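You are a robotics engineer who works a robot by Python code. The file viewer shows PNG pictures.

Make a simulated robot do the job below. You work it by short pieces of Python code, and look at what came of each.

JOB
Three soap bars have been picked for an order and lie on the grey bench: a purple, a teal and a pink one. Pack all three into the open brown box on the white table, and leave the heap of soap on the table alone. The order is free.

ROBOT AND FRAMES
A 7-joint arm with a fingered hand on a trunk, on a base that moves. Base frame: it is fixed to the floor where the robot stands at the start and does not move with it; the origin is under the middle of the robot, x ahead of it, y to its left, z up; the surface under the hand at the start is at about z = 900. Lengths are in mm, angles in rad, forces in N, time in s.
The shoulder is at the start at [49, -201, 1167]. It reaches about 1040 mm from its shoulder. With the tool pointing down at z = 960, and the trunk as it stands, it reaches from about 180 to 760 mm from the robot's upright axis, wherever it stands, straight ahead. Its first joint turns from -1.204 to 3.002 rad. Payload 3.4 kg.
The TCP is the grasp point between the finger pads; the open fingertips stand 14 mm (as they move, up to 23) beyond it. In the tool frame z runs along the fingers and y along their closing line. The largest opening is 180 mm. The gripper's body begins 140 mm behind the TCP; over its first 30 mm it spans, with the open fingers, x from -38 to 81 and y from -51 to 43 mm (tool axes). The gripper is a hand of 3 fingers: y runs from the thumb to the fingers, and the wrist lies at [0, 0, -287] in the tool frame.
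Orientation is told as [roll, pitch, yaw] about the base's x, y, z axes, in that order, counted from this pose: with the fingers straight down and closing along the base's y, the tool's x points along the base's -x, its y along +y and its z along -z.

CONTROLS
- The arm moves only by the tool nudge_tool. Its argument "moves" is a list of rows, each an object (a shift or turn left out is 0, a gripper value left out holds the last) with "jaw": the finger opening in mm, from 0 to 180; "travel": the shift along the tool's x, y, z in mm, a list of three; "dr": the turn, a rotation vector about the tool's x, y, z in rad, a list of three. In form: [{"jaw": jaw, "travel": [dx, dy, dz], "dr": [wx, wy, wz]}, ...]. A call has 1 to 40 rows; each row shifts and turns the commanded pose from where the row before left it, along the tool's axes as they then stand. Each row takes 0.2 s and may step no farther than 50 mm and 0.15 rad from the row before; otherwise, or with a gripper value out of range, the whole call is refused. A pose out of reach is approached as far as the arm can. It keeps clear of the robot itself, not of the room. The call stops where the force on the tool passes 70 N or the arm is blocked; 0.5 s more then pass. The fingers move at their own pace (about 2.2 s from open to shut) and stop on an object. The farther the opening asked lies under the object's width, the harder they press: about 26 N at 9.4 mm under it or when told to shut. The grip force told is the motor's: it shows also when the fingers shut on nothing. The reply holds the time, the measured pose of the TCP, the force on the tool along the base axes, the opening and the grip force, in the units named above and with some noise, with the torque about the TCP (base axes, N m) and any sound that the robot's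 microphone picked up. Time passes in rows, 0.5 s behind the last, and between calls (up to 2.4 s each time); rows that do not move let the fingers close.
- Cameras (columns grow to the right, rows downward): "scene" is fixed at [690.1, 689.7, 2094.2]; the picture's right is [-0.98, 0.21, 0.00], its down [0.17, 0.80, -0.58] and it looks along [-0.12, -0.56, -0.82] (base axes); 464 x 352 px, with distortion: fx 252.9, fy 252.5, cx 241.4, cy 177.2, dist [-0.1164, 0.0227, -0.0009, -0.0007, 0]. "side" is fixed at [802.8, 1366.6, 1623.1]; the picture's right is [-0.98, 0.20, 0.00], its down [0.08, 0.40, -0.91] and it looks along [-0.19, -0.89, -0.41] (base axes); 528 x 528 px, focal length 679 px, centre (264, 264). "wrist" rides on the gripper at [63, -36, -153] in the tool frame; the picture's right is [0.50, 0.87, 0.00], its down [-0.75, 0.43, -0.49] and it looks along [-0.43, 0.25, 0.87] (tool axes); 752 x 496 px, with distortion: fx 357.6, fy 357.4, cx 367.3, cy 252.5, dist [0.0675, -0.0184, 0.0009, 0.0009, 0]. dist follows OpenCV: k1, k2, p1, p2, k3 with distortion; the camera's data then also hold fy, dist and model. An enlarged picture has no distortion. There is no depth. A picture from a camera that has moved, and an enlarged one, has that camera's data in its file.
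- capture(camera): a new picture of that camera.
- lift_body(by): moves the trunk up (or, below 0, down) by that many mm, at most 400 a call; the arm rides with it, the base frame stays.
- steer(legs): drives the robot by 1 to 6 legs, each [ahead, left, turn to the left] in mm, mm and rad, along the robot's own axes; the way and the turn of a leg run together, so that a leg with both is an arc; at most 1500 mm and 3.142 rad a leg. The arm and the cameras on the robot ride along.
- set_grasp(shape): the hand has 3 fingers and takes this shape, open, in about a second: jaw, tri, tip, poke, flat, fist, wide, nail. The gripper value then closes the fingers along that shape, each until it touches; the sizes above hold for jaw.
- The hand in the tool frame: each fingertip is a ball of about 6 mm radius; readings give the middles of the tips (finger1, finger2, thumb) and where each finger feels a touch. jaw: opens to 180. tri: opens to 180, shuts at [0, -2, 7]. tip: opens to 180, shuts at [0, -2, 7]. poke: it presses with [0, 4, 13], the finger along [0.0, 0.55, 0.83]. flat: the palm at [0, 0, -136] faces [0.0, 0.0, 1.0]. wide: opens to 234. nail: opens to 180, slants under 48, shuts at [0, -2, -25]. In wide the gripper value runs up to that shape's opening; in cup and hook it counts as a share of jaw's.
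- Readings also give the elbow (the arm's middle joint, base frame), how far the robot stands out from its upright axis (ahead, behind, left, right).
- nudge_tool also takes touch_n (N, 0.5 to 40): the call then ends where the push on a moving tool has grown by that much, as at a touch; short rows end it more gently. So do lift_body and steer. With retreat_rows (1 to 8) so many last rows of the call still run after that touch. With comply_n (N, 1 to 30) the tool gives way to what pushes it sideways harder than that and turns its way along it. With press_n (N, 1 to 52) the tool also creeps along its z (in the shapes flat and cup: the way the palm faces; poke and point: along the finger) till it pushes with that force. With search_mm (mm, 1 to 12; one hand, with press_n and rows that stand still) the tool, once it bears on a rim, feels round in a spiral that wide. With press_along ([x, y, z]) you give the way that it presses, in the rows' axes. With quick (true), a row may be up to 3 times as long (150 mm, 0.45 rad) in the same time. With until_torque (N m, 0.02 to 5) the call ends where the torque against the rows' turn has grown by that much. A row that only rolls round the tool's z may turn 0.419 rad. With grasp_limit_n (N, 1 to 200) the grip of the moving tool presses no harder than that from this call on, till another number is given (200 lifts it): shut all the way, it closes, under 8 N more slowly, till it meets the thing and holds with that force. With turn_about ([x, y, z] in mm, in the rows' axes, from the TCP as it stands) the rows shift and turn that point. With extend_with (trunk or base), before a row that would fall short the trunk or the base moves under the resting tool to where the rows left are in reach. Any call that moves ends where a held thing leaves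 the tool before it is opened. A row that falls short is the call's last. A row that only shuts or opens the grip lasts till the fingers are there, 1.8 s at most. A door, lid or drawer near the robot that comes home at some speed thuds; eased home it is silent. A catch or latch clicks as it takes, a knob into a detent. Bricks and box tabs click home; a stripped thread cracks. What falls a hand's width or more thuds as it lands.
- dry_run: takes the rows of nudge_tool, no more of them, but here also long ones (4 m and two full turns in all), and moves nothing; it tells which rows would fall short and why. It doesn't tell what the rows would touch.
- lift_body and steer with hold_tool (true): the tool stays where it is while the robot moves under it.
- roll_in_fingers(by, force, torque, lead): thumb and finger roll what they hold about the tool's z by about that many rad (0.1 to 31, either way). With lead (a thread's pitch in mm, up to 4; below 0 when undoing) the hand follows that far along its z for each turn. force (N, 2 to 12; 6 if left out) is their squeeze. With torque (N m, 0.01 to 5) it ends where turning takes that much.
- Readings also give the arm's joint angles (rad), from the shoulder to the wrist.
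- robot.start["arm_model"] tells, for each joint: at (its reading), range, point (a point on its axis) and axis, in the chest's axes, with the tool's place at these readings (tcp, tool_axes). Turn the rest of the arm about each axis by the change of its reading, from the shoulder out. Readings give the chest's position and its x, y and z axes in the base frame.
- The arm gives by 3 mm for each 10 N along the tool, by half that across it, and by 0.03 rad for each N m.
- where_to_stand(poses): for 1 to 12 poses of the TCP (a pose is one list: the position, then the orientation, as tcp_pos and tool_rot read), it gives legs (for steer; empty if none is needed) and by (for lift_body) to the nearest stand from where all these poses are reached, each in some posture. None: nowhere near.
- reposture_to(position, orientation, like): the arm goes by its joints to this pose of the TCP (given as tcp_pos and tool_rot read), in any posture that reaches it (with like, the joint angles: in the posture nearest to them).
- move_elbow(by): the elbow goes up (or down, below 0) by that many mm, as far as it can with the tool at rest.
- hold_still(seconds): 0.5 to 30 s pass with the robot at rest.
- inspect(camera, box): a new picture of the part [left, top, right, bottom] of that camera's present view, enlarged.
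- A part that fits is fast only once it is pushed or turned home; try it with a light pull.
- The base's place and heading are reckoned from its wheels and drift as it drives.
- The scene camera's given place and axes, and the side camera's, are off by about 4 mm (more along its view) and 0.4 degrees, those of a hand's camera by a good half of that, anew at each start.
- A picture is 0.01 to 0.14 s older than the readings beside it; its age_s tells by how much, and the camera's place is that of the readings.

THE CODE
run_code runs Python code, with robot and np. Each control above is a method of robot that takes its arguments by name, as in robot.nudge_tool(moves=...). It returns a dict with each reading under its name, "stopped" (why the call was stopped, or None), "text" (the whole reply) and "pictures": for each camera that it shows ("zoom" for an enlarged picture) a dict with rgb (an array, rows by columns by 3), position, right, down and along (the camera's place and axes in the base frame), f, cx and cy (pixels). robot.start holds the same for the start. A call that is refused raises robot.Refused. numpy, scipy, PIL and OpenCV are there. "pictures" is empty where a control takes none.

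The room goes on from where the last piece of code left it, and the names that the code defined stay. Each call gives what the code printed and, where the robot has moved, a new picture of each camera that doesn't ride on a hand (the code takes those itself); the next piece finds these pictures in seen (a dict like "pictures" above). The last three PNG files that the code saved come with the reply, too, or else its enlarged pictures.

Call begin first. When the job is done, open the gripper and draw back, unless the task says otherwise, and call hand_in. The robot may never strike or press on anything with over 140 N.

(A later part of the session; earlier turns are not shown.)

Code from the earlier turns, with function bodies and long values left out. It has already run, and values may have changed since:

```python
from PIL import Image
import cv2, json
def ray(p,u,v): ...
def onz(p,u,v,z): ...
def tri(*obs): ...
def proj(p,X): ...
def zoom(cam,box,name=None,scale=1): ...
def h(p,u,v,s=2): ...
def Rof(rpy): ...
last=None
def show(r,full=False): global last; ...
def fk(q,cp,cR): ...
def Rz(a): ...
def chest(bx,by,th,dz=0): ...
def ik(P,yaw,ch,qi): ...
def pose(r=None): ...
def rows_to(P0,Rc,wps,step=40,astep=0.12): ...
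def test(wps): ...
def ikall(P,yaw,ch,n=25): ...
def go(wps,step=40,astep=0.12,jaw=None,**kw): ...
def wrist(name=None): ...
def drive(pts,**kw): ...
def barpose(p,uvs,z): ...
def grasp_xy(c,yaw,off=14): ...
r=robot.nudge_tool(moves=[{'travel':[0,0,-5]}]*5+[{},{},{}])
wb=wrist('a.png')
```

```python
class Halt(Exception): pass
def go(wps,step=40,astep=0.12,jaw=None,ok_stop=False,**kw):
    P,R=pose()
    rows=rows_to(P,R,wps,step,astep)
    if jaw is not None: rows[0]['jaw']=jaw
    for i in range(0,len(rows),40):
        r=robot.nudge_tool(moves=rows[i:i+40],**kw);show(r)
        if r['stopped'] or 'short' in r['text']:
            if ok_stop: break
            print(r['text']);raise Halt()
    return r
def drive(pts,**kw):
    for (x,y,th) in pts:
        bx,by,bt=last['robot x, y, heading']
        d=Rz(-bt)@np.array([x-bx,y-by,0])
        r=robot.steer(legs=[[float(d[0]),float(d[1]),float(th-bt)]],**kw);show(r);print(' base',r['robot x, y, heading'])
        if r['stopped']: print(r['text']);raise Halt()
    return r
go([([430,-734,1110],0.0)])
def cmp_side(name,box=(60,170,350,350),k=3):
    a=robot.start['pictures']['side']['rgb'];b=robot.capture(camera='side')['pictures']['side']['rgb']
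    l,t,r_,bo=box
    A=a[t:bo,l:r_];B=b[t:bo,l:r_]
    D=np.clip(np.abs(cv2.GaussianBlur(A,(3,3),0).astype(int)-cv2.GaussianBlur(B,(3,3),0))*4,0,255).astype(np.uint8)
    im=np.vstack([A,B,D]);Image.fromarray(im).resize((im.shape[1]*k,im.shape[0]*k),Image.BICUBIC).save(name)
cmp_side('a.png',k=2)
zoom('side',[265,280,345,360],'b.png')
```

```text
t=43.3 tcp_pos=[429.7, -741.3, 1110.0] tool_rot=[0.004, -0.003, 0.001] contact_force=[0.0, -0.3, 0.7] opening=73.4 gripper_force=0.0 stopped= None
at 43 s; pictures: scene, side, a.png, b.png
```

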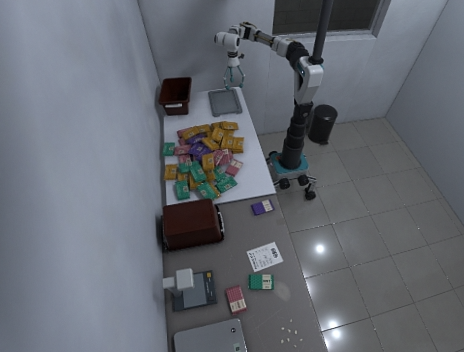

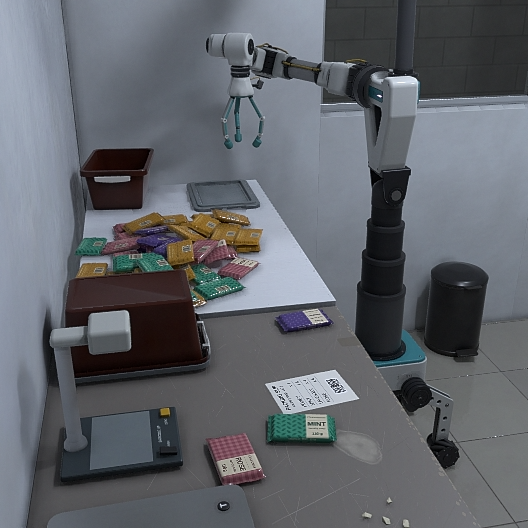

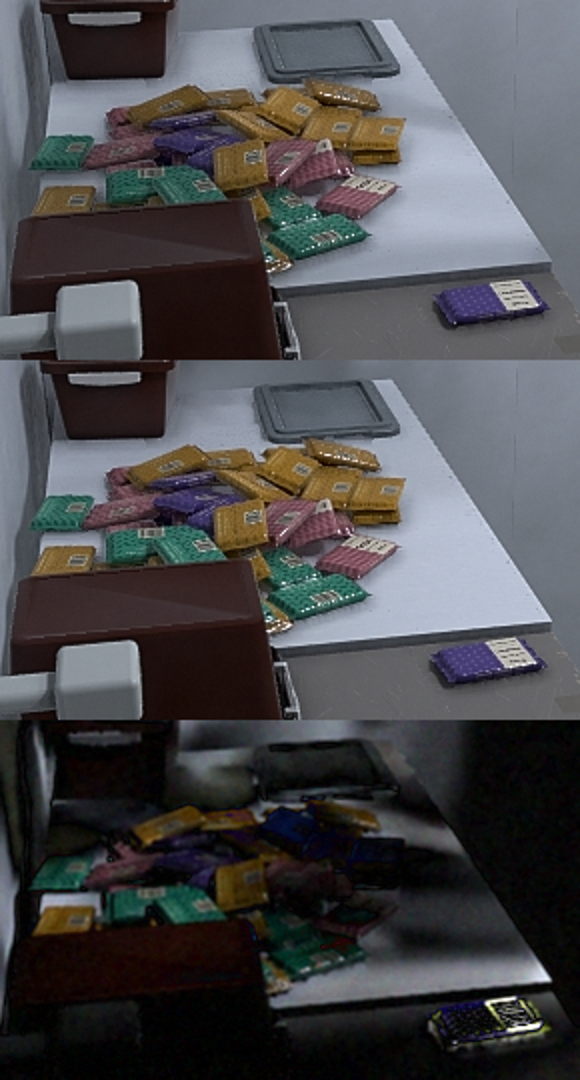

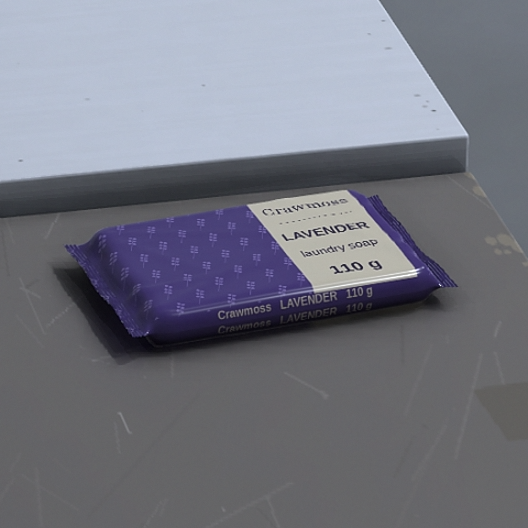

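```python
drive([(135,-575,0)])
go([([700,-860,1130],-0.15)])
wb1=wrist('a.png')
go([([815,-890,1110],-0.15)])
wb2=wrist('b.png')
print(last['joint angles'],last['elbow'])
RIM=[(948.3,-768.7,1026),(738.3,-722.4,1028),(698.9,-1021.7,1022),(906.9,-1055.1,1021)]
for w in (wb1,wb2): print([proj(w,P).round().tolist() for P in RIM])
```

```text
t=45.6 tcp_pos=[576.1, -747.4, 1109.8] tool_rot=[0.003, -0.002, 0.015] contact_force=[0.0, 0.1, -0.6] opening=73.4 gripper_force=0.0 stopped= None
 base [136.6, -576.1, -0.006]
t=47.3 tcp_pos=[697.7, -860.9, 1128.9] tool_rot=[0.001, -0.002, -0.147] contact_force=[-0.1, 0.1, -0.5] opening=73.4 gripper_force=0.3 stopped= None
t=48.8 tcp_pos=[815.3, -892.1, 1110.9] tool_rot=[-0.001, 0.0, -0.149] contact_force=[-0.1, -0.2, -0.9] opening=73.4 gripper_force=0.0 stopped= None
[1.731, 0.661, -1.435, 0.867, -1.637, 1.806, 1.918] [478.0, -988.9, 1320.0]
[[361.0, 410.0], [504.0, 271.0], [129.0, 70.0], [73.0, 301.0]]
[[440.0, 356.0], [661.0, 158.0], [195.0, -174.0], [105.0, 204.0]]
at 49 s; pictures: scene, side, a.png, b.png
```

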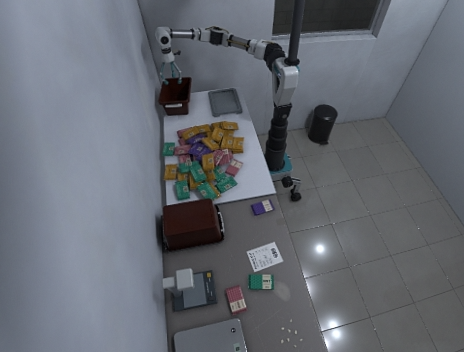

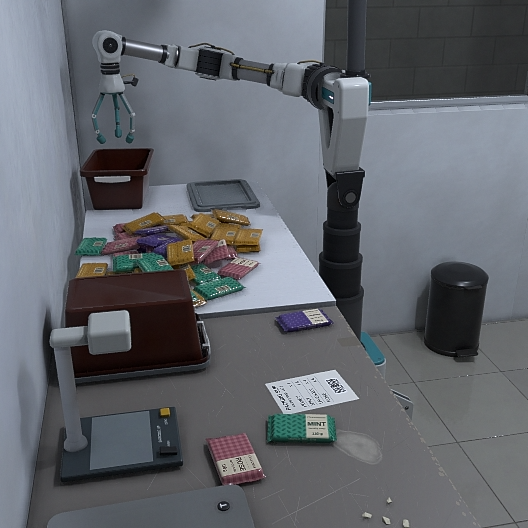

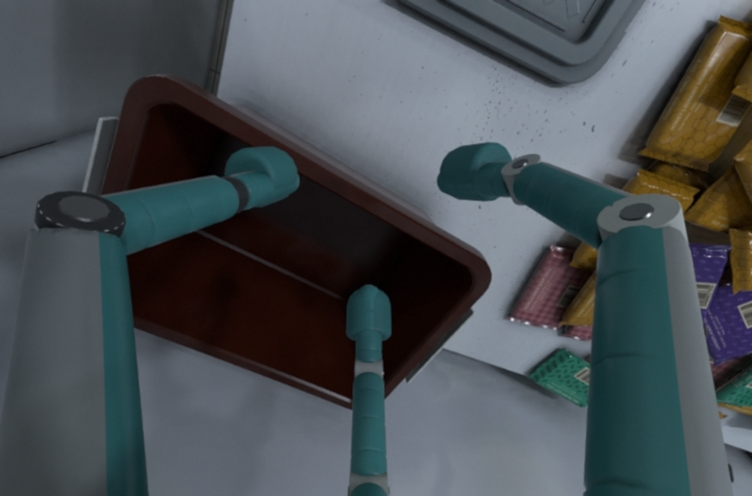

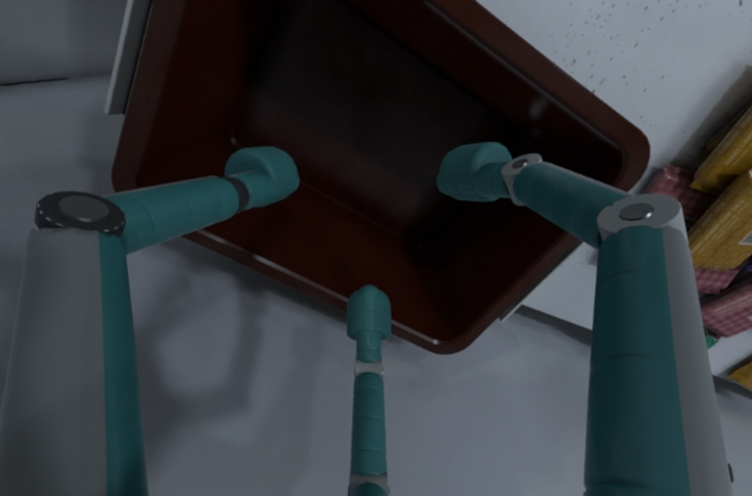

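```python
def bright(p,name,g=0.5):
    Image.fromarray((255*(p['rgb']/255.)**g).astype(np.uint8)).save(name)
bright(wb2,'a.png');bright(wb1,'b.png')
for uv in [(447,360),(660,148),(107,196)]: print('rim',onz(wb2,*uv,1026).round())
for uv in [(135,72),(499,268),(366,412)]: print('rim1',onz(wb1,*uv,1026).round())
print(tri((wb2,660,148),(wb1,499,268)),tri((wb2,501,321),(wb1,408,382)),tri((wb2,106,112),(wb1,85,190)))
for uv in [(235,140),(410,235),(330,0),(500,125)]: print('floor',onz(wb2,*uv,902).round())
go([([600,-760,1120],0.0)])
```

```text
rim [ 950. -761. 1026.]
rim [ 733. -726. 1026.]
rim [  897. -1051.  1026.]
rim1 [  697. -1016.  1026.]
rim1 [ 738. -726. 1026.]
rim1 [ 950. -763. 1026.]
(array([ 734.1, -732.7, 1035.1]), [0.4, 0.4]) (array([ 895.2, -737.3, 1022.1]), [0.1, 0.1]) (array([  917.7, -1166.8,   826.2]), [0.3, 0.3])
floor [  868. -1011.   902.]
floor [ 899. -808.  902.]
floor [ 729. -959.  902.]
floor [ 761. -778.  902.]
t=50.8 tcp_pos=[602.1, -758.5, 1120.4] tool_rot=[-0.001, -0.003, -0.006] contact_force=[0.7, 0.5, 0.7] opening=73.4 gripper_force=0.0 stopped= None
at 51 s; pictures: scene, side, a.png, b.png
```

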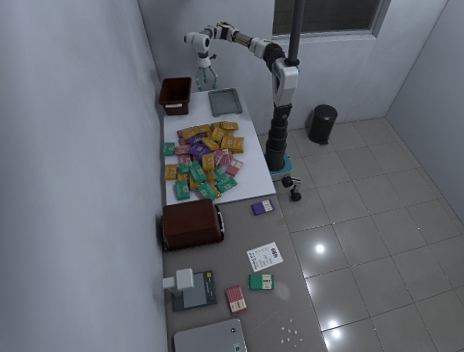

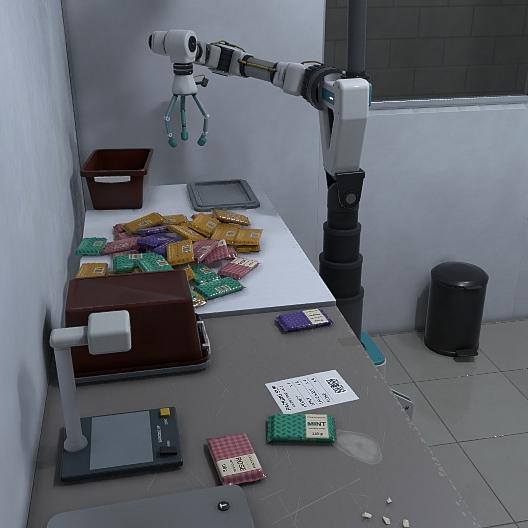

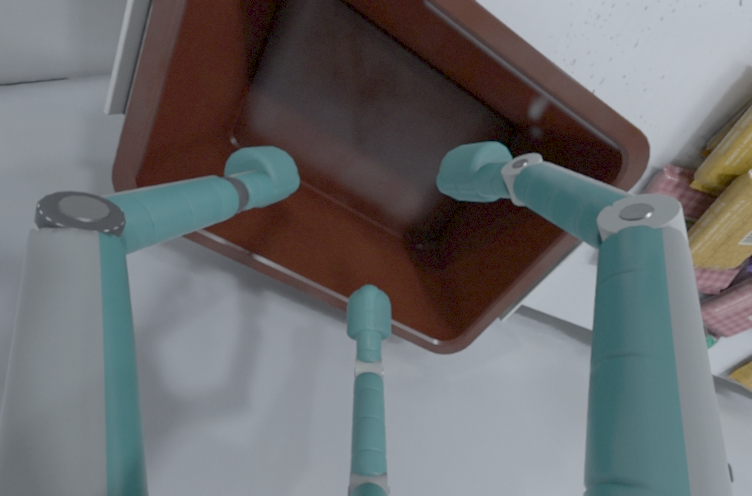

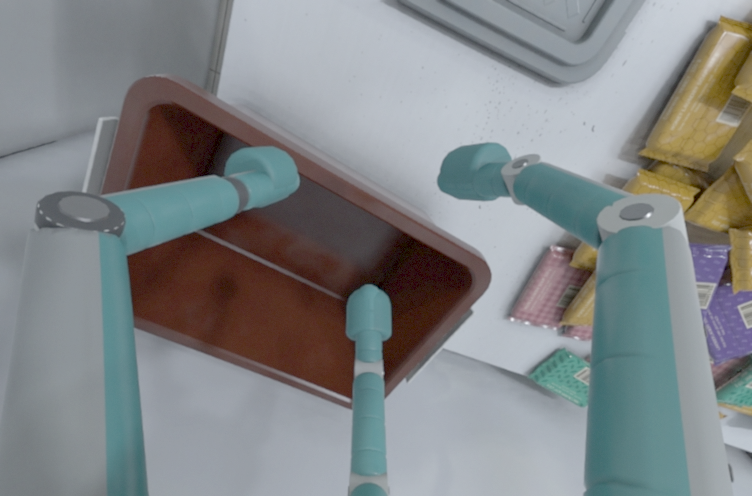

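```python
drive([(-10,-575,0),(-10,260,0)])
go([([445,98,1000],0.08)],jaw=124)
wl=wrist('a.png'); zl=zoom('wrist',[200,10,500,260],'b.png')
```

```text
t=52.7 tcp_pos=[455.0, -755.5, 1120.3] tool_rot=[0.003, 0.0, 0.001] contact_force=[0.0, 0.7, 0.4] opening=73.4 gripper_force=0.1 stopped= None
 base [-13.4, -574.9, 0.0]
t=58.2 tcp_pos=[459.1, 83.0, 1120.0] tool_rot=[0.005, -0.001, -0.004] contact_force=[-0.6, 0.2, 0.0] opening=73.4 gripper_force=0.1 stopped= None
 base [-4.6, 267.9, -0.0]
t=60.0 tcp_pos=[445.2, 99.1, 999.3] tool_rot=[-0.002, 0.005, 0.082] contact_force=[-0.2, -0.7, -0.8] opening=123.8 gripper_force=0.0 stopped= None
at 60 s; pictures: scene, side, a.png, b.png
```

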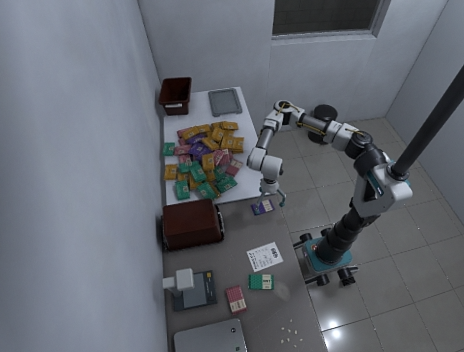

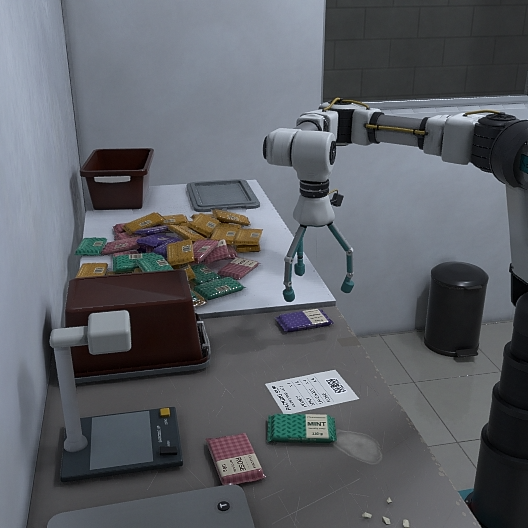

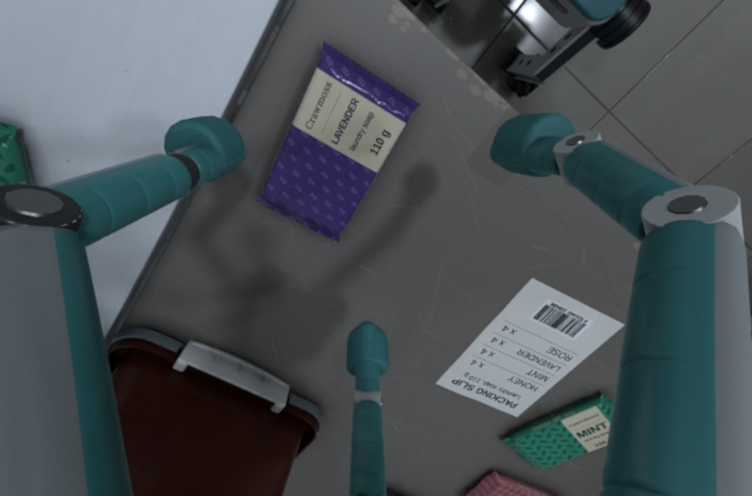

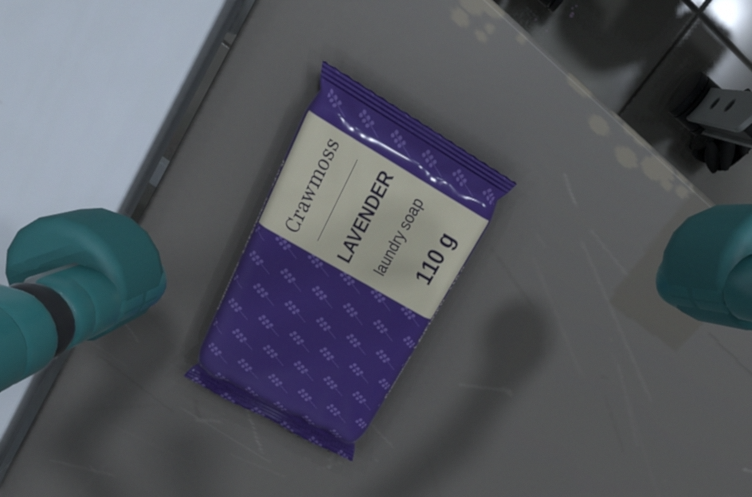

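```python
def st(r):
    print('   tips',r['fingertips'],'touch',r.get('touch'),'meanF',r.get('mean force'))
c,ang=barpose(zl,[(185,375),(352,461),(516,184),(323,61)],897)
g=grasp_xy(c,ang,14);print(g)
go([([g[0],g[1],925],ang)],step=25)
go([([g[0],g[1],908],ang)],step=5)
r=robot.nudge_tool(moves=[{'jaw':112},{'jaw':104},{'jaw':98},{},{}],grasp_limit_n=10);show(r);st(r)
wrist('a.png');zoom('side',[265,275,345,355],'b.png')
```

```text
corners [[513.5, 44.0], [508.6, 114.4], [391.8, 103.7], [397.9, 33.7]] centre [453.  74. 897.] len 116.7 w 70.5 70.3 ang 0.09
[451.695  87.906]
t=61.4 tcp_pos=[453.7, 87.5, 926.0] tool_rot=[0.004, -0.002, 0.09] contact_force=[-0.1, -0.4, -0.2] opening=123.8 gripper_force=0.0 stopped= None
t=62.8 tcp_pos=[451.6, 88.0, 909.0] tool_rot=[-0.004, 0.001, 0.089] contact_force=[-0.1, 0.5, -0.5] opening=123.8 gripper_force=0.1 stopped= None
t=64.9 tcp_pos=[451.6, 88.0, 909.0] tool_rot=[-0.004, 0.001, 0.089] contact_force=[-0.6, 0.1, -0.4] opening=98.4 gripper_force=0.0 stopped= None
   tips [[47.4, 26.7, 7.1], [-48.1, 28.0, 7.9], [0.1, -54.5, 8.5]] touch None meanF [0.03, 0.31, -0.03]
at 65 s; pictures: scene, side, a.png, b.png
```

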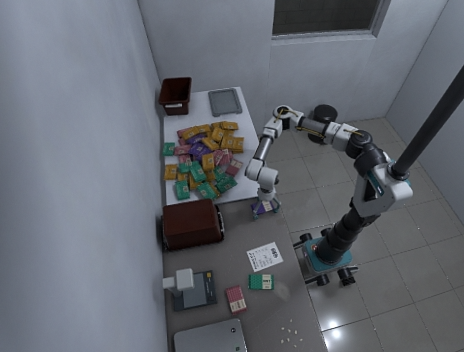

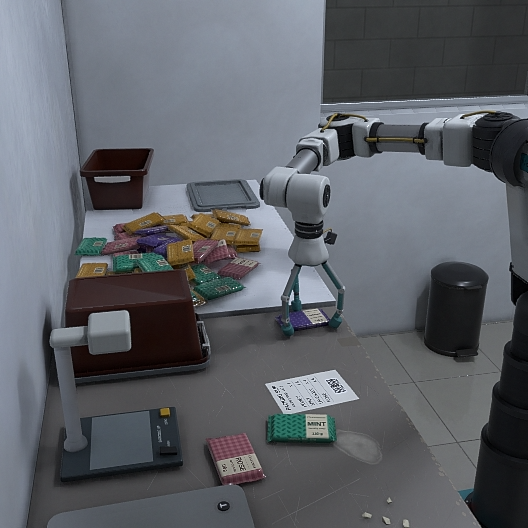

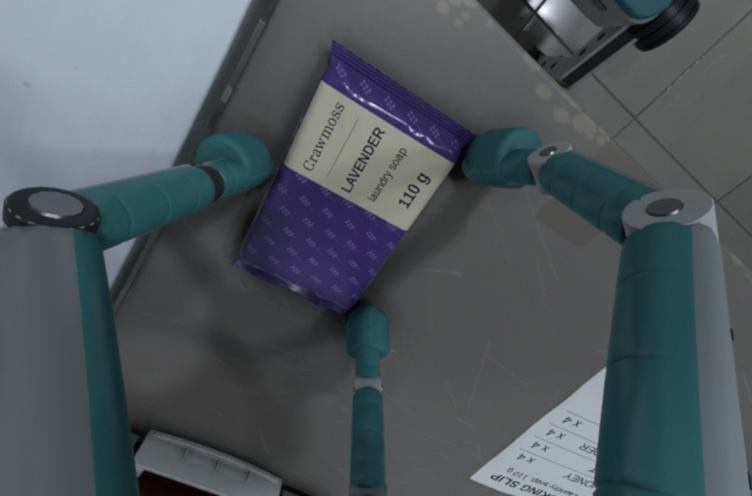

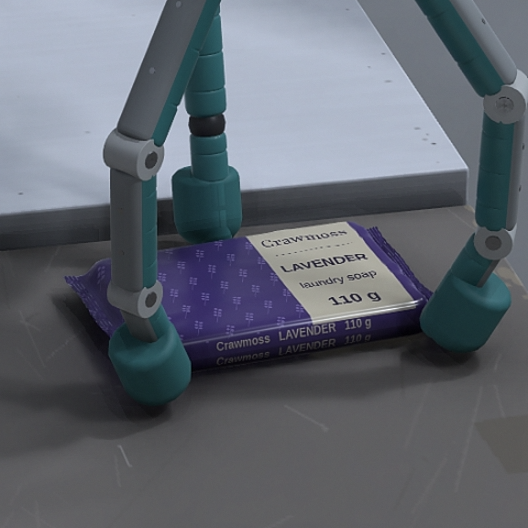

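```python
def rows(ms,**kw):
    r=robot.nudge_tool(moves=ms,**kw);show(r);st(r)
    if r['stopped']: raise Halt()
    return r
rows([{'travel':[0,0,1.5]}]*4+[{},{},{}])
rows([{'jaw':92},{},{},{}])
rows([{'jaw':86},{},{},{}])
wrist('a.png');zoom('side',[265,275,345,355],'b.png')
```

```text
t=66.4 tcp_pos=[450.9, 87.4, 903.0] tool_rot=[-0.004, 0.001, 0.089] contact_force=[0.0, -0.3, 0.5] opening=98.9 gripper_force=0.0 stopped= None
   tips [[47.4, 26.7, 7.1], [-48.1, 28.0, 7.9], [-0.5, -55.7, 8.0]] touch None meanF [0.14, -0.06, 0.36]
t=67.8 tcp_pos=[450.9, 87.5, 902.9] tool_rot=[-0.004, 0.001, 0.089] contact_force=[0.2, 0.3, 0.3] opening=88.9 gripper_force=0.9 stopped= None
   tips [[42.1, 25.8, 6.2], [-41.7, 25.1, 7.6], [-0.7, -52.3, 7.1]] touch [[42.0, 20.7, 7.2], [-41.7, 20.5, 7.0], [-0.9, -49.5, 7.2]] meanF [0.39, 0.0, -0.14]
t=69.5 tcp_pos=[450.9, 87.5, 903.0] tool_rot=[-0.004, 0.001, 0.089] contact_force=[-0.5, -1.0, -0.5] opening=87.5 gripper_force=3.9 stopped= None
   tips [[40.1, 24.2, 7.0], [-40.0, 24.3, 6.9], [-0.1, -54.1, 6.4]] touch [[40.2, 19.3, 7.1], [-40.0, 19.8, 6.8], [0.5, -50.0, 5.8]] meanF [-0.02, 0.11, -0.2]
at 70 s; pictures: scene, side, a.png, b.png
```

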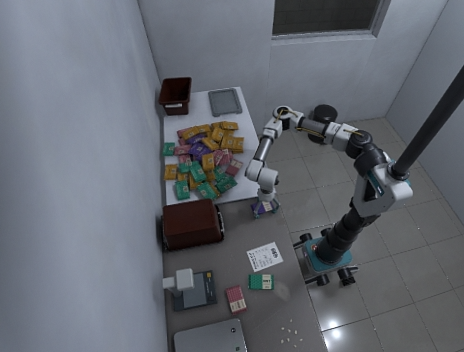

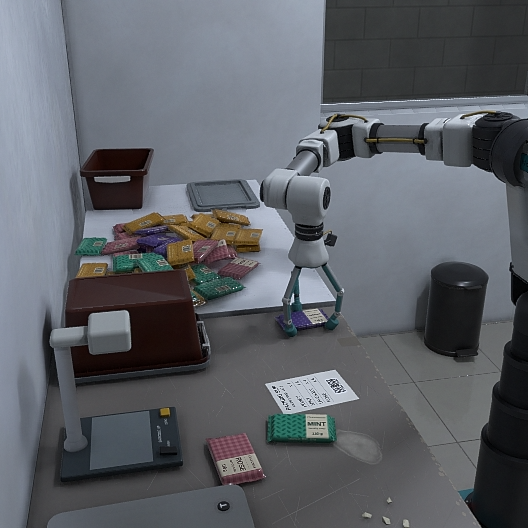

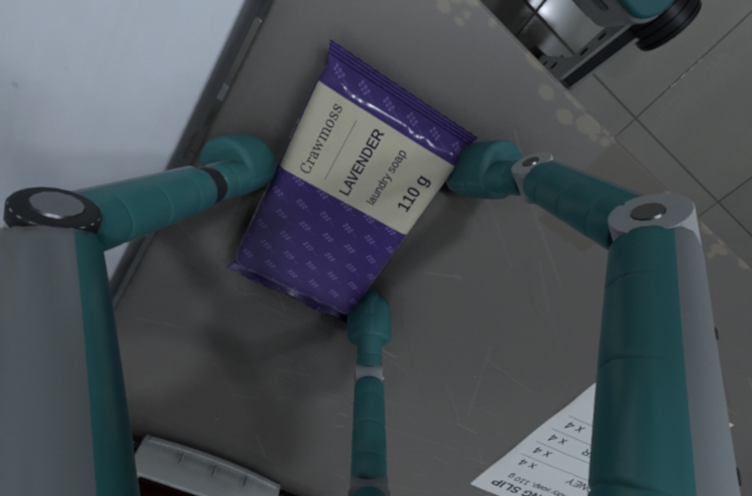

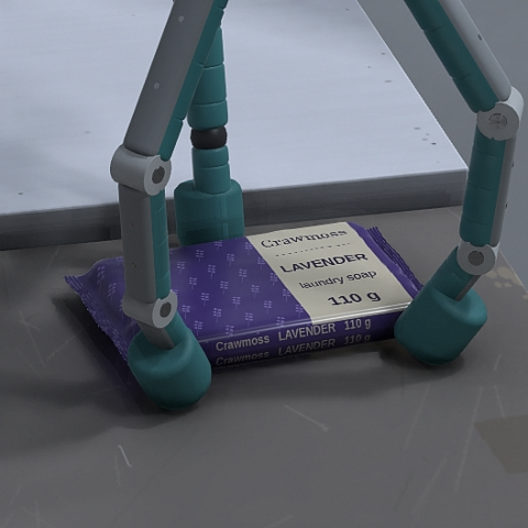

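```python
rows([{'travel':[0,0,1]}]*2+[{},{},{}])
rows([{'jaw':79},{},{},{}],grasp_limit_n=9)
rows([{'travel':[0,0,-2.5]}]*4+[{},{},{}])
za=zoom('side',[265,275,345,355],'a.png');w1=wrist()
for i in range(2):
    r=robot.hold_still(seconds=4);show(r);st(r)
zb=zoom('side',[265,275,345,355],'b.png');w2=wrist('c.png')
```

```text
t=70.8 tcp_pos=[450.1, 87.0, 902.4] tool_rot=[-0.004, 0.001, 0.089] contact_force=[0.0, 0.4, 4.4] opening=87.4 gripper_force=3.6 stopped= None
   tips [[40.1, 24.2, 7.0], [-40.0, 24.3, 6.9], [-0.1, -54.1, 6.4]] touch [[39.9, 19.7, 6.8], [-40.3, 18.8, 6.8], [-0.3, -48.5, 6.9]] meanF [-0.3, 0.98, 3.81]
t=72.0 tcp_pos=[450.1, 87.0, 902.1] tool_rot=[-0.004, 0.001, 0.089] contact_force=[0.4, 0.5, 3.0] opening=85.6 gripper_force=8.8 stopped= None
   tips [[38.1, 23.6, 7.0], [-38.6, 22.2, 6.6], [-1.0, -52.4, 6.5]] touch [[39.6, 20.2, 7.2], [-39.1, 19.3, 6.8], [0.2, -50.6, 7.3]] meanF [-0.31, 0.96, 3.56]
t=74.1 tcp_pos=[450.5, 87.8, 909.7] tool_rot=[-0.004, 0.001, 0.089] contact_force=[0.0, 0.2, -0.7] opening=86.2 gripper_force=9.0 stopped= None
   tips [[39.6, 23.3, 7.3], [-38.6, 22.2, 6.6], [-0.1, -53.4, 6.5]] touch [[38.5, 19.5, 7.0], [-39.2, 18.3, 7.3], [-0.3, -50.1, 7.3]] meanF [0.05, -0.12, -1.18]
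t=78.1 tcp_pos=[450.0, 88.1, 910.1] tool_rot=[-0.004, 0.001, 0.089] contact_force=[0.0, -0.1, -1.0] opening=86.2 gripper_force=9.0 stopped= None
   tips [[39.6, 23.3, 7.3], [-38.6, 22.2, 6.6], [-0.1, -53.4, 6.5]] touch [[39.2, 19.2, 7.4], [-39.6, 19.5, 7.6], [0.3, -50.1, 6.8]] meanF [0.01, 0.02, -1.08]
t=82.1 tcp_pos=[450.0, 88.1, 910.1] tool_rot=[-0.004, 0.001, 0.089] contact_force=[-0.2, -0.1, -0.9] opening=86.2 gripper_force=9.1 stopped= None
   tips [[39.6, 23.3, 7.3], [-38.6, 22.2, 6.6], [-0.1, -53.4, 6.5]] touch [[38.9, 18.9, 7.1], [-38.7, 19.1, 6.4], [0.4, -50.3, 6.6]] meanF [-0.09, 0.02, -1.15]
at 82 s; pictures: scene, side, a.png, b.png, c.png
```

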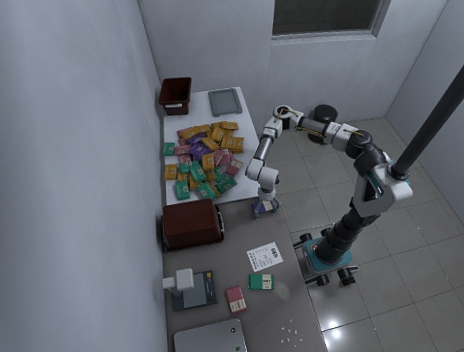

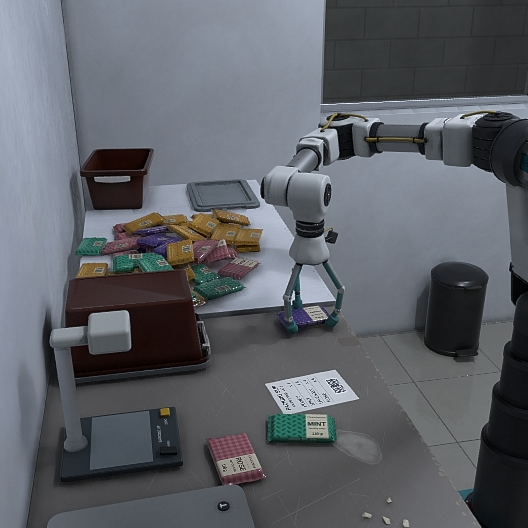

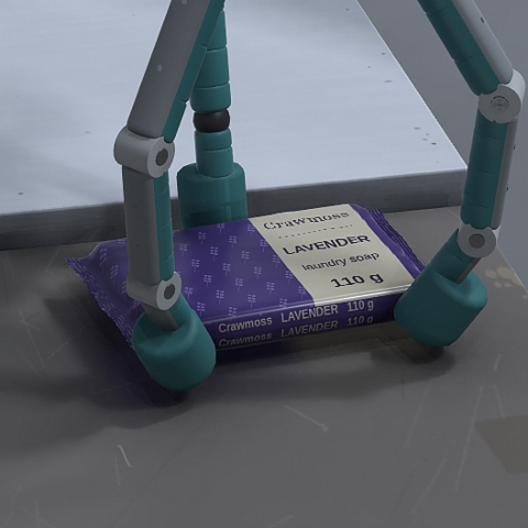

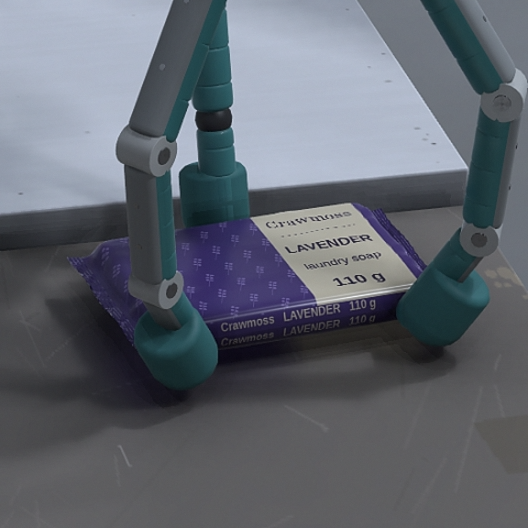

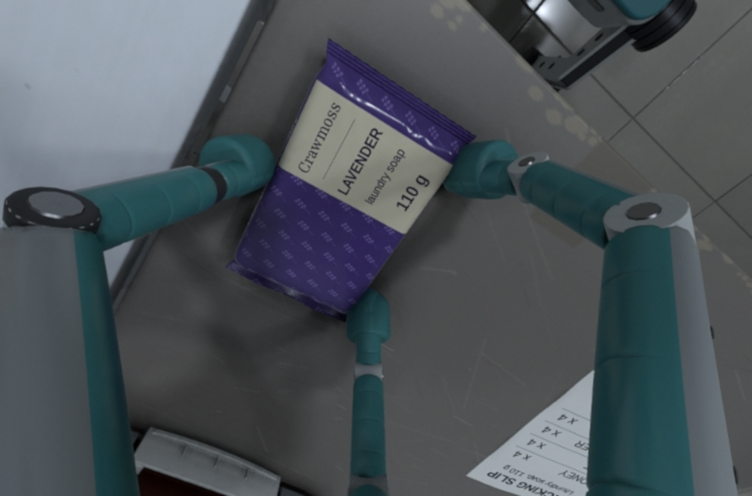

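```python
def shift(wa,wb,pts,hw=16):
    A=cv2.cvtColor(wa['rgb'],cv2.COLOR_RGB2GRAY);B=cv2.cvtColor(wb['rgb'],cv2.COLOR_RGB2GRAY)
    p0=np.array(pts,np.float32).reshape(-1,1,2)
    p1,s,e=cv2.calcOpticalFlowPyrLK(A,B,p0,None,winSize=(2*hw+1,2*hw+1),maxLevel=1)
    return (p1-p0).reshape(-1,2).round(2).tolist()
PTS=[(322,130),(365,160),(412,192),(300,240)]
print('hold',shift(w1,w2,PTS))
rows([{'travel':[0,0,-15]},{},{'travel':[0,0,15]},{},{'travel':[0,0,-15]},{'travel':[0,20,0]},{},{'travel':[0,-20,0]},{'travel':[20,0,0]},{'travel':[-20,0,0]},{},{}])
w3=wrist('a.png');print('jog',shift(w2,w3,PTS))
```

```text
hold [[0.0, -0.0], [-0.009999999776482582, -0.0], [-0.019999999552965164, 0.0], [-0.0, 0.03999999910593033]]
t=84.8 tcp_pos=[450.5, 87.6, 925.8] tool_rot=[-0.004, 0.003, 0.087] contact_force=[0.1, 0.5, -0.6] opening=86.2 gripper_force=8.6 stopped= None
   tips [[39.6, 23.3, 7.3], [-38.6, 22.2, 6.6], [-0.1, -53.4, 6.5]] touch [[39.0, 18.5, 6.6], [-39.2, 19.3, 6.3], [-0.2, -50.2, 7.6]] meanF [0.28, 0.28, -0.89]
jog [[-0.07999999821186066, -0.03999999910593033], [-0.05999999865889549, -0.029999999329447746], [-0.05000000074505806, -0.03999999910593033], [-0.03999999910593033, -0.05000000074505806]]
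at 85 s; pictures: scene, side, a.png
```

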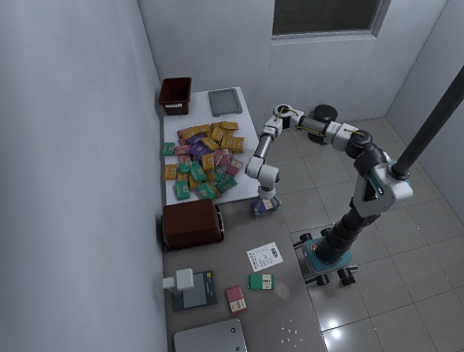

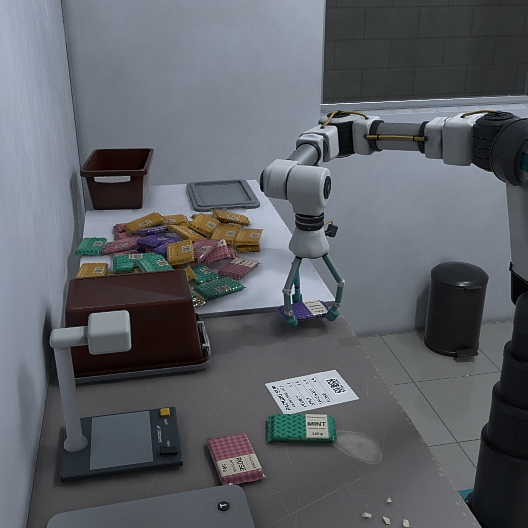

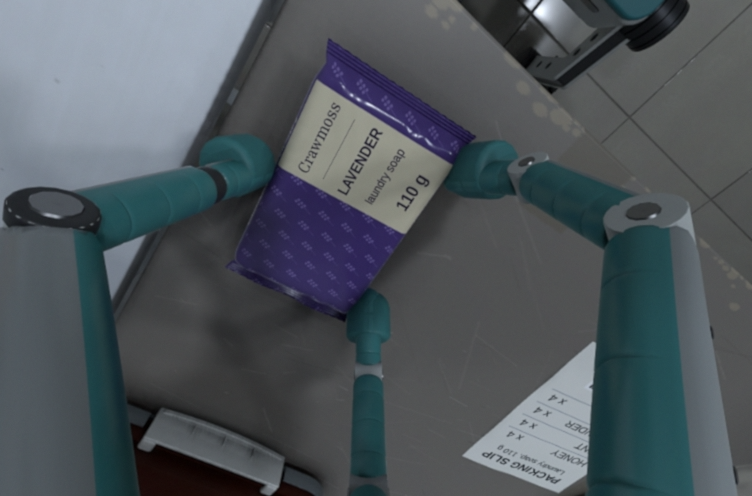

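```python
def check(wref,pts=None,tol=2.0):
    w=wrist();s=np.array(shift(wref,w,pts or PTS));print('   slip px',np.round(s,1).tolist(),'touch',last.get('touch'))
    if np.median(np.linalg.norm(s,axis=1))>tol: raise Halt()
    return w
go([([450,90,1030],0.03)],step=10);check(w2)
drive([(-5,120,0)]);check(w2)
drive([(-5,-575,0)]);check(w2)
wrist('a.png')
```

```text
t=87.5 tcp_pos=[450.0, 90.0, 1029.7] tool_rot=[-0.002, -0.003, 0.033] contact_force=[0.0, 0.7, -0.6] opening=86.2 gripper_force=9.1 stopped= None
   slip px [[-0.1, 0.1], [-0.1, 0.1], [-0.1, 0.1], [-0.1, 0.1]] touch [[39.0, 19.0, 6.9], [-39.1, 18.6, 7.3], [0.2, -50.4, 7.1]]
t=89.9 tcp_pos=[449.1, -43.6, 1033.3] tool_rot=[-0.017, -0.007, 0.032] contact_force=[1.0, 1.5, -1.7] opening=86.0 gripper_force=8.8 stopped= None
 base [-9.2, 122.9, -0.007]
   slip px [[-0.1, 0.2], [-0.2, 0.2], [-0.1, 0.2], [-0.1, 0.1]] touch [[39.0, 18.8, 6.6], [-39.2, 17.7, 6.7], [-0.5, -50.9, 6.7]]
t=94.8 tcp_pos=[456.4, -765.6, 1032.7] tool_rot=[-0.016, -0.007, 0.031] contact_force=[0.4, 0.6, -0.7] opening=86.0 gripper_force=8.5 stopped= None
 base [2.2, -603.0, -0.009]
   slip px [[-0.2, 0.3], [-0.3, 0.2], [-0.2, 0.2], [-0.1, 0.1]] touch [[39.4, 19.5, 7.4], [-38.6, 17.8, 6.3], [0.1, -50.3, 5.7]]
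at 95 s; pictures: scene, side, a.png
```

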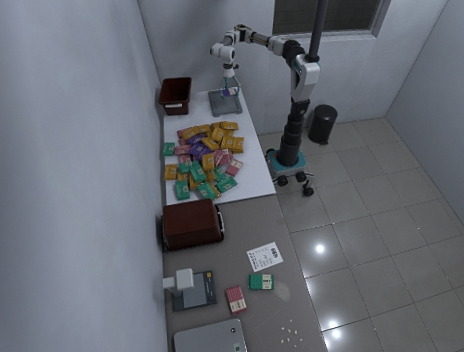

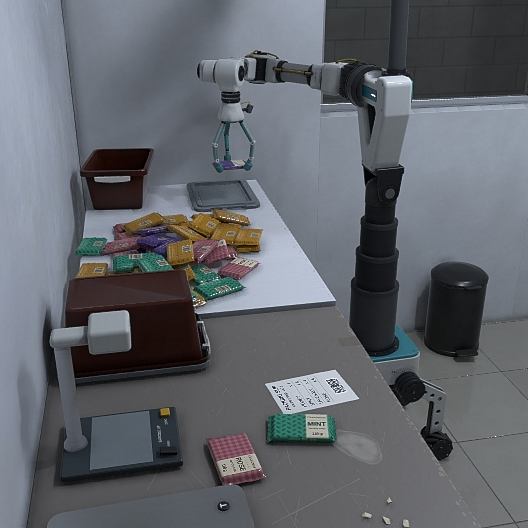

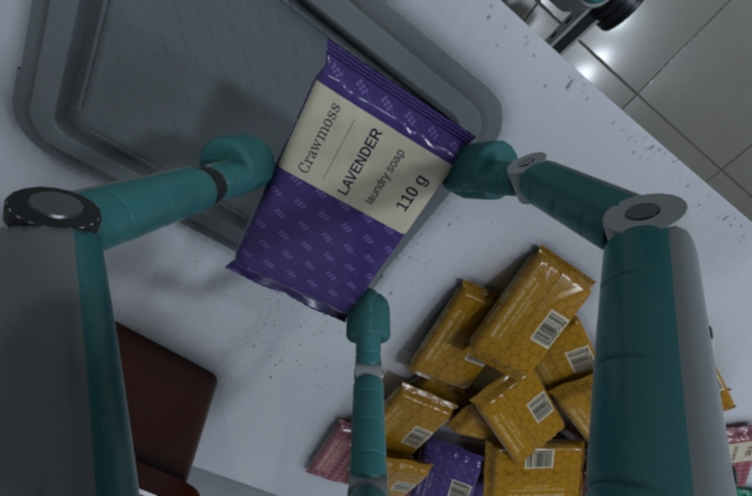

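```python
go([([456,-765,1100],0.0)],step=12);check(w2)
drive([(135,-570,0)]);check(w2)
go([([700,-860,1100],-0.155)],step=18,astep=0.05);wb1=check(w2)
go([([812,-885,1095],-0.155)],step=15);wb2=check(w2)
bright(wb1,'a.png',0.6);bright(wb2,'b.png',0.6)
RIM=[(950,-762,1026),(736,-726,1026),(697,-1016,1026),(899,-1051,1026)]
for w in (wb1,wb2): print([proj(w,P).round().tolist() for P in RIM])
```

```text
t=96.8 tcp_pos=[455.1, -791.1, 1094.9] tool_rot=[0.022, 0.004, -0.004] contact_force=[-0.8, -0.6, -1.4] opening=86.0 gripper_force=8.8 stopped= None
   slip px [[-0.3, 0.2], [-0.4, 0.2], [-0.4, 0.2], [-0.4, 0.2]] touch [[38.2, 18.9, 6.9], [-39.2, 17.8, 6.9], [-0.5, -49.6, 7.3]]
t=99.2 tcp_pos=[590.1, -743.9, 1097.3] tool_rot=[0.017, 0.003, 0.004] contact_force=[-0.1, -0.7, -0.5] opening=86.0 gripper_force=8.8 stopped= None
 base [137.4, -568.0, -0.003]
   slip px [[-0.3, 0.3], [-0.4, 0.2], [-0.4, 0.3], [2.9, 6.3]] touch [[38.6, 19.6, 6.3], [-39.1, 18.2, 7.3], [-0.3, -50.1, 6.8]]
t=101.6 tcp_pos=[701.8, -853.4, 1099.9] tool_rot=[-0.004, -0.002, -0.149] contact_force=[0.5, -1.1, -1.3] opening=85.9 gripper_force=8.8 stopped= None
   slip px [[-0.3, 0.4], [-0.4, 0.3], [6.4, 4.6], [-0.5, 0.3]] touch [[39.5, 19.0, 7.0], [-39.2, 18.1, 6.8], [0.0, -49.4, 7.3]]
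t=103.7 tcp_pos=[810.9, -886.6, 1096.9] tool_rot=[0.002, 0.003, -0.158] contact_force=[0.5, 0.4, -1.3] opening=85.9 gripper_force=9.2 stopped= None
   slip px [[-0.4, 0.5], [-0.5, 0.4], [-0.6, 0.4], [1.5, 3.0]] touch [[39.6, 18.3, 7.5], [-38.8, 19.0, 7.0], [0.0, -49.7, 7.2]]
[[362.0, 434.0], [509.0, 280.0], [95.0, 63.0], [40.0, 315.0]]
[[443.0, 373.0], [660.0, 158.0], [172.0, -184.0], [84.0, 213.0]]
at 104 s; pictures: scene, side, a.png, b.png
```

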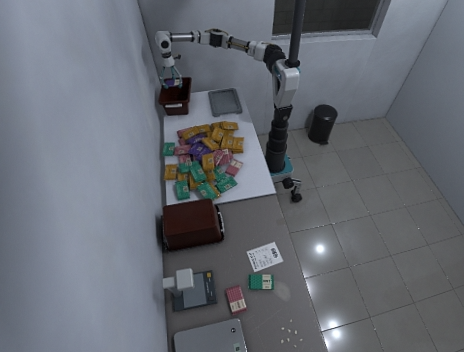

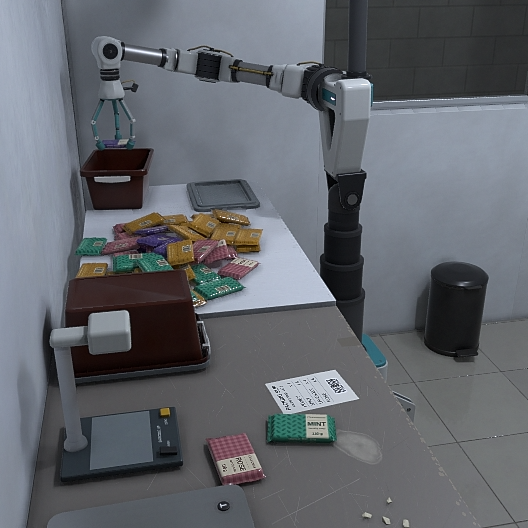

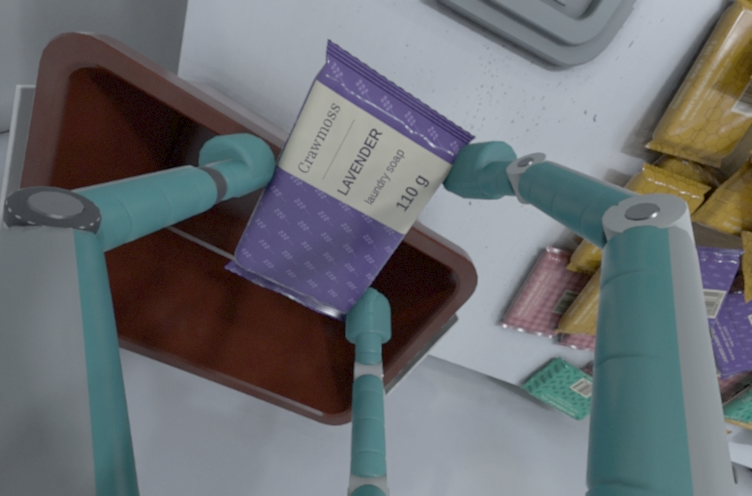

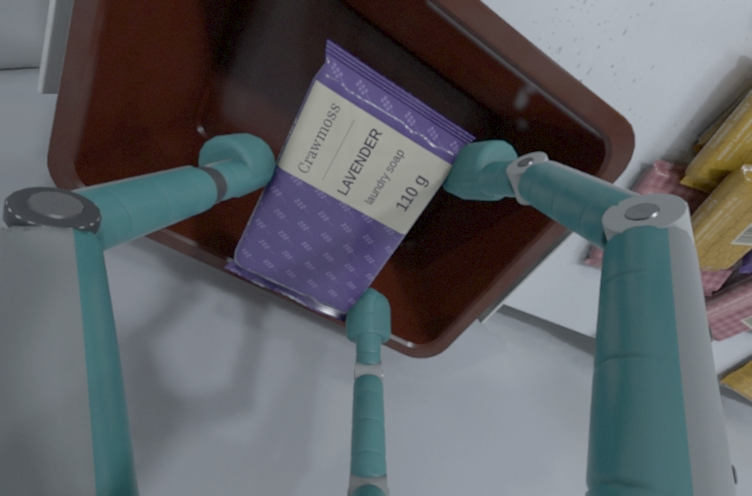

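```python
for z in [1026,1033]:
    print(z,[onz(wb2,*uv,z)[:2].round().tolist() for uv in [(424,365),(646,135),(42,182)]],[onz(wb1,*uv,z)[:2].round().tolist() for uv in [(337,431),(486,272),(46,24)]])
print(tri((wb2,424,365),(wb1,337,431)),tri((wb2,646,135),(wb1,486,272)))
print('floor',[onz(wb2,*uv,903)[:2].round().tolist() for uv in [(200,130),(345,0),(490,110)]])
P,R=pose()
c,a=barpose(wb2,[(225,267),(345,321),(475,137),(327,39)],P[2]-6)
print('in hand',R.T@(c-P))
zb=zoom('side',[60,100,180,220],'a.png')
zc=zoom('scene',[145,55,215,125],'b.png')
```

```text
1026 [[947.0, -782.0], [728.0, -743.0], [886.0, -1074.0]] [[955.0, -787.0], [736.0, -745.0], [687.0, -1039.0]]
1033 [[941.0, -786.0], [729.0, -748.0], [881.0, -1069.0]] [[945.0, -790.0], [733.0, -749.0], [686.0, -1034.0]]
(array([ 929.3, -794. , 1044.9]), [1.0, 1.0]) (array([ 729.2, -754.6, 1041.5]), [0.2, 0.2])
floor [[860.0, -1032.0], [720.0, -940.0], [749.0, -792.0]]
corners [[860.6, -946.1], [872.8, -876.5], [757.3, -858.1], [746.0, -927.8]] centre [ 809.2 -902.1 1090.9] len 116.5 w 70.7 70.6 ang -0.158
in hand [ -0.772 -15.62    5.966]
at 104 s; pictures: a.png, b.png
```

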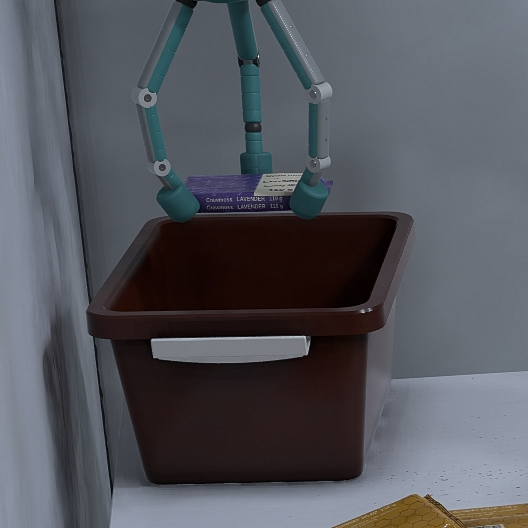

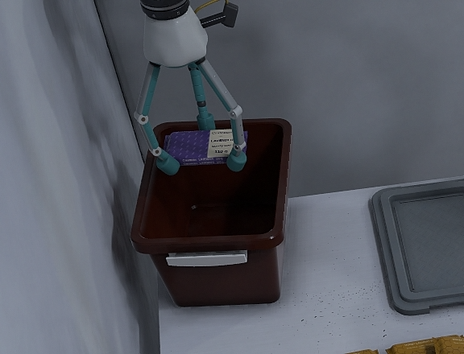

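```python
BC=np.array([806.,-910.]);BY=-0.18
def spot(s,off=15.6):
    u=np.array([-np.sin(BY),np.cos(BY)]);return BC+(s+off)*u
t=spot(-47);print(t)
go([([t[0],t[1],1085],BY)],step=12)
go([([t[0],t[1],965],BY)],step=8,touch_n=4)
w=check(w2);bright(w,'a.png',0.5)
print(last['joint angles'])
zb=zoom('side',[60,100,180,220],'b.png')
zc=zoom('scene',[145,55,215,125]);bright(zc,'c.png',0.6)
```

```text
[ 800.378 -940.893]
t=106.2 tcp_pos=[800.8, -941.3, 1085.5] tool_rot=[-0.002, -0.001, -0.183] contact_force=[-1.1, 0.3, -1.8] opening=85.8 gripper_force=9.0 stopped= None
t=111.5 tcp_pos=[800.2, -941.7, 964.3] tool_rot=[-0.002, -0.001, -0.183] contact_force=[0.4, 0.1, -0.4] opening=85.8 gripper_force=9.0 stopped= None
   slip px [[-0.3, 0.6], [-0.5, 0.4], [-0.5, 0.4], [-2.4, -2.5]] touch [[39.2, 19.2, 6.7], [-38.7, 19.5, 7.4], [-0.1, -49.9, 6.7]]
[1.55, 0.81, -1.515, 0.967, -1.618, 1.567, 1.906]
at 112 s; pictures: scene, side, a.png, b.png, c.png
```

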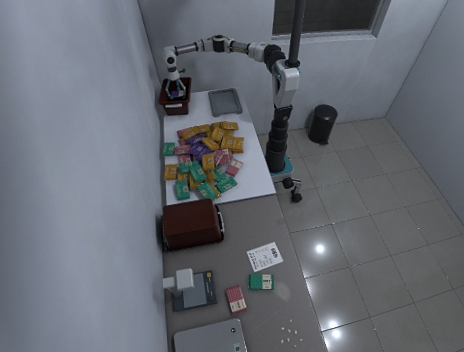

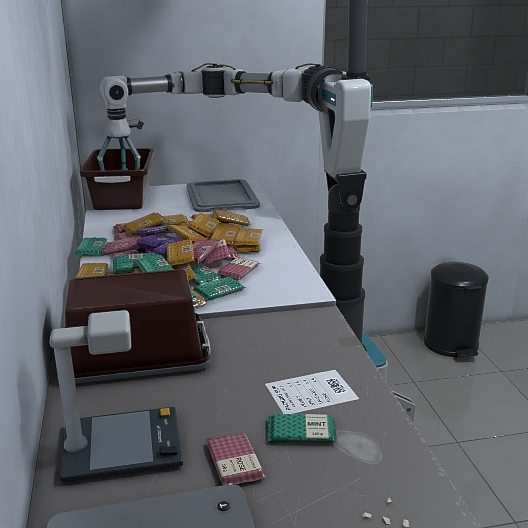

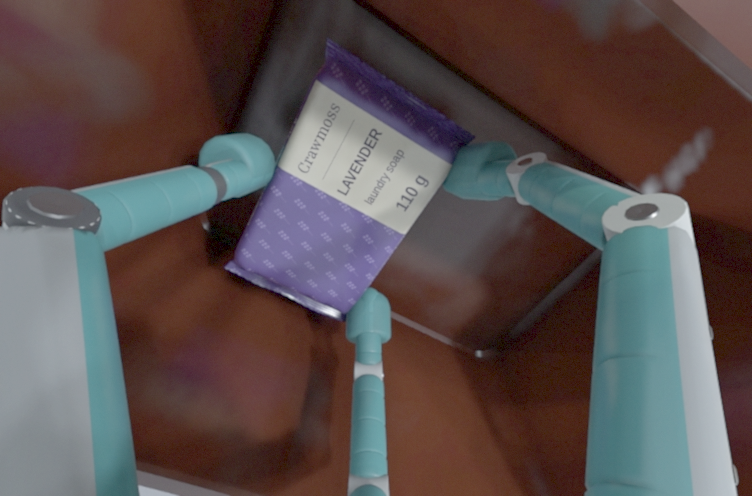

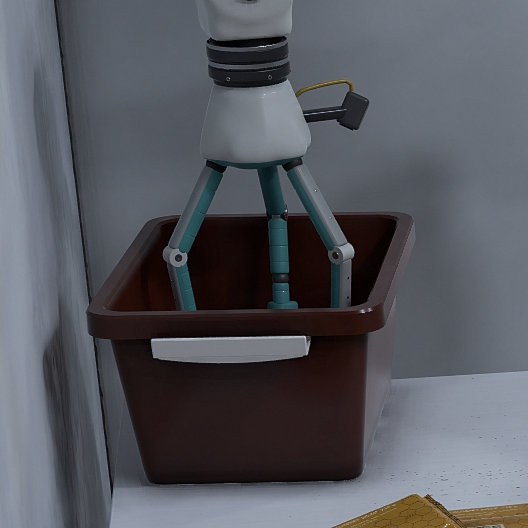

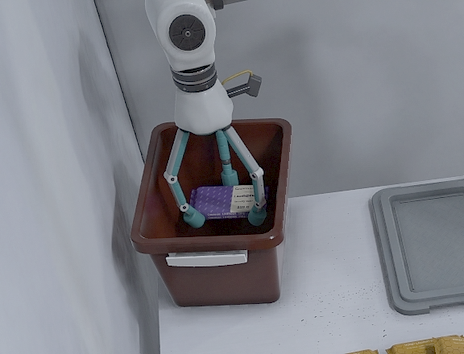

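```python
def tobox(X): 
    d=np.array(X[:2])-BC; return (Rz(-BY)[:2,:2]@d).round(0).tolist()
print([tobox(onz(w,*uv,904)) for uv in [(207,228),(483,354),(275,10),(360,5),(575,170),(590,255)]])
r=go([([t[0],t[1],930],BY)],step=6,touch_n=3)
r=go([([t[0],t[1],908],BY)],step=2,touch_n=2.5,ok_stop=True);st(r)
w=wrist();bright(w,'a.png',0.5)
```

```text
[[78.0, -107.0], [76.0, 118.0], [-53.0, -114.0], [-75.0, -79.0], [-68.0, 70.0], [-31.0, 121.0]]
t=113.4 tcp_pos=[802.3, -941.2, 930.2] tool_rot=[0.001, 0.0, -0.172] contact_force=[0.8, 0.0, -1.1] opening=85.8 gripper_force=9.1 stopped= None
t=116.0 tcp_pos=[800.1, -940.4, 918.9] tool_rot=[-0.001, 0.001, -0.183] contact_force=[-0.3, -0.3, 0.5] opening=85.8 gripper_force=9.3 stopped= stopped in row 10: the force on the tool changed by as much as was asked; the commanded pose now lies on the row's line, as far along as the tool got
   tips [[39.6, 23.3, 7.3], [-38.6, 22.2, 6.6], [-0.1, -53.4, 6.5]] touch [[39.3, 19.2, 7.4], [-39.3, 18.5, 6.9], [-0.2, -50.4, 7.3]] meanF None
at 116 s; pictures: scene, side, a.png
```

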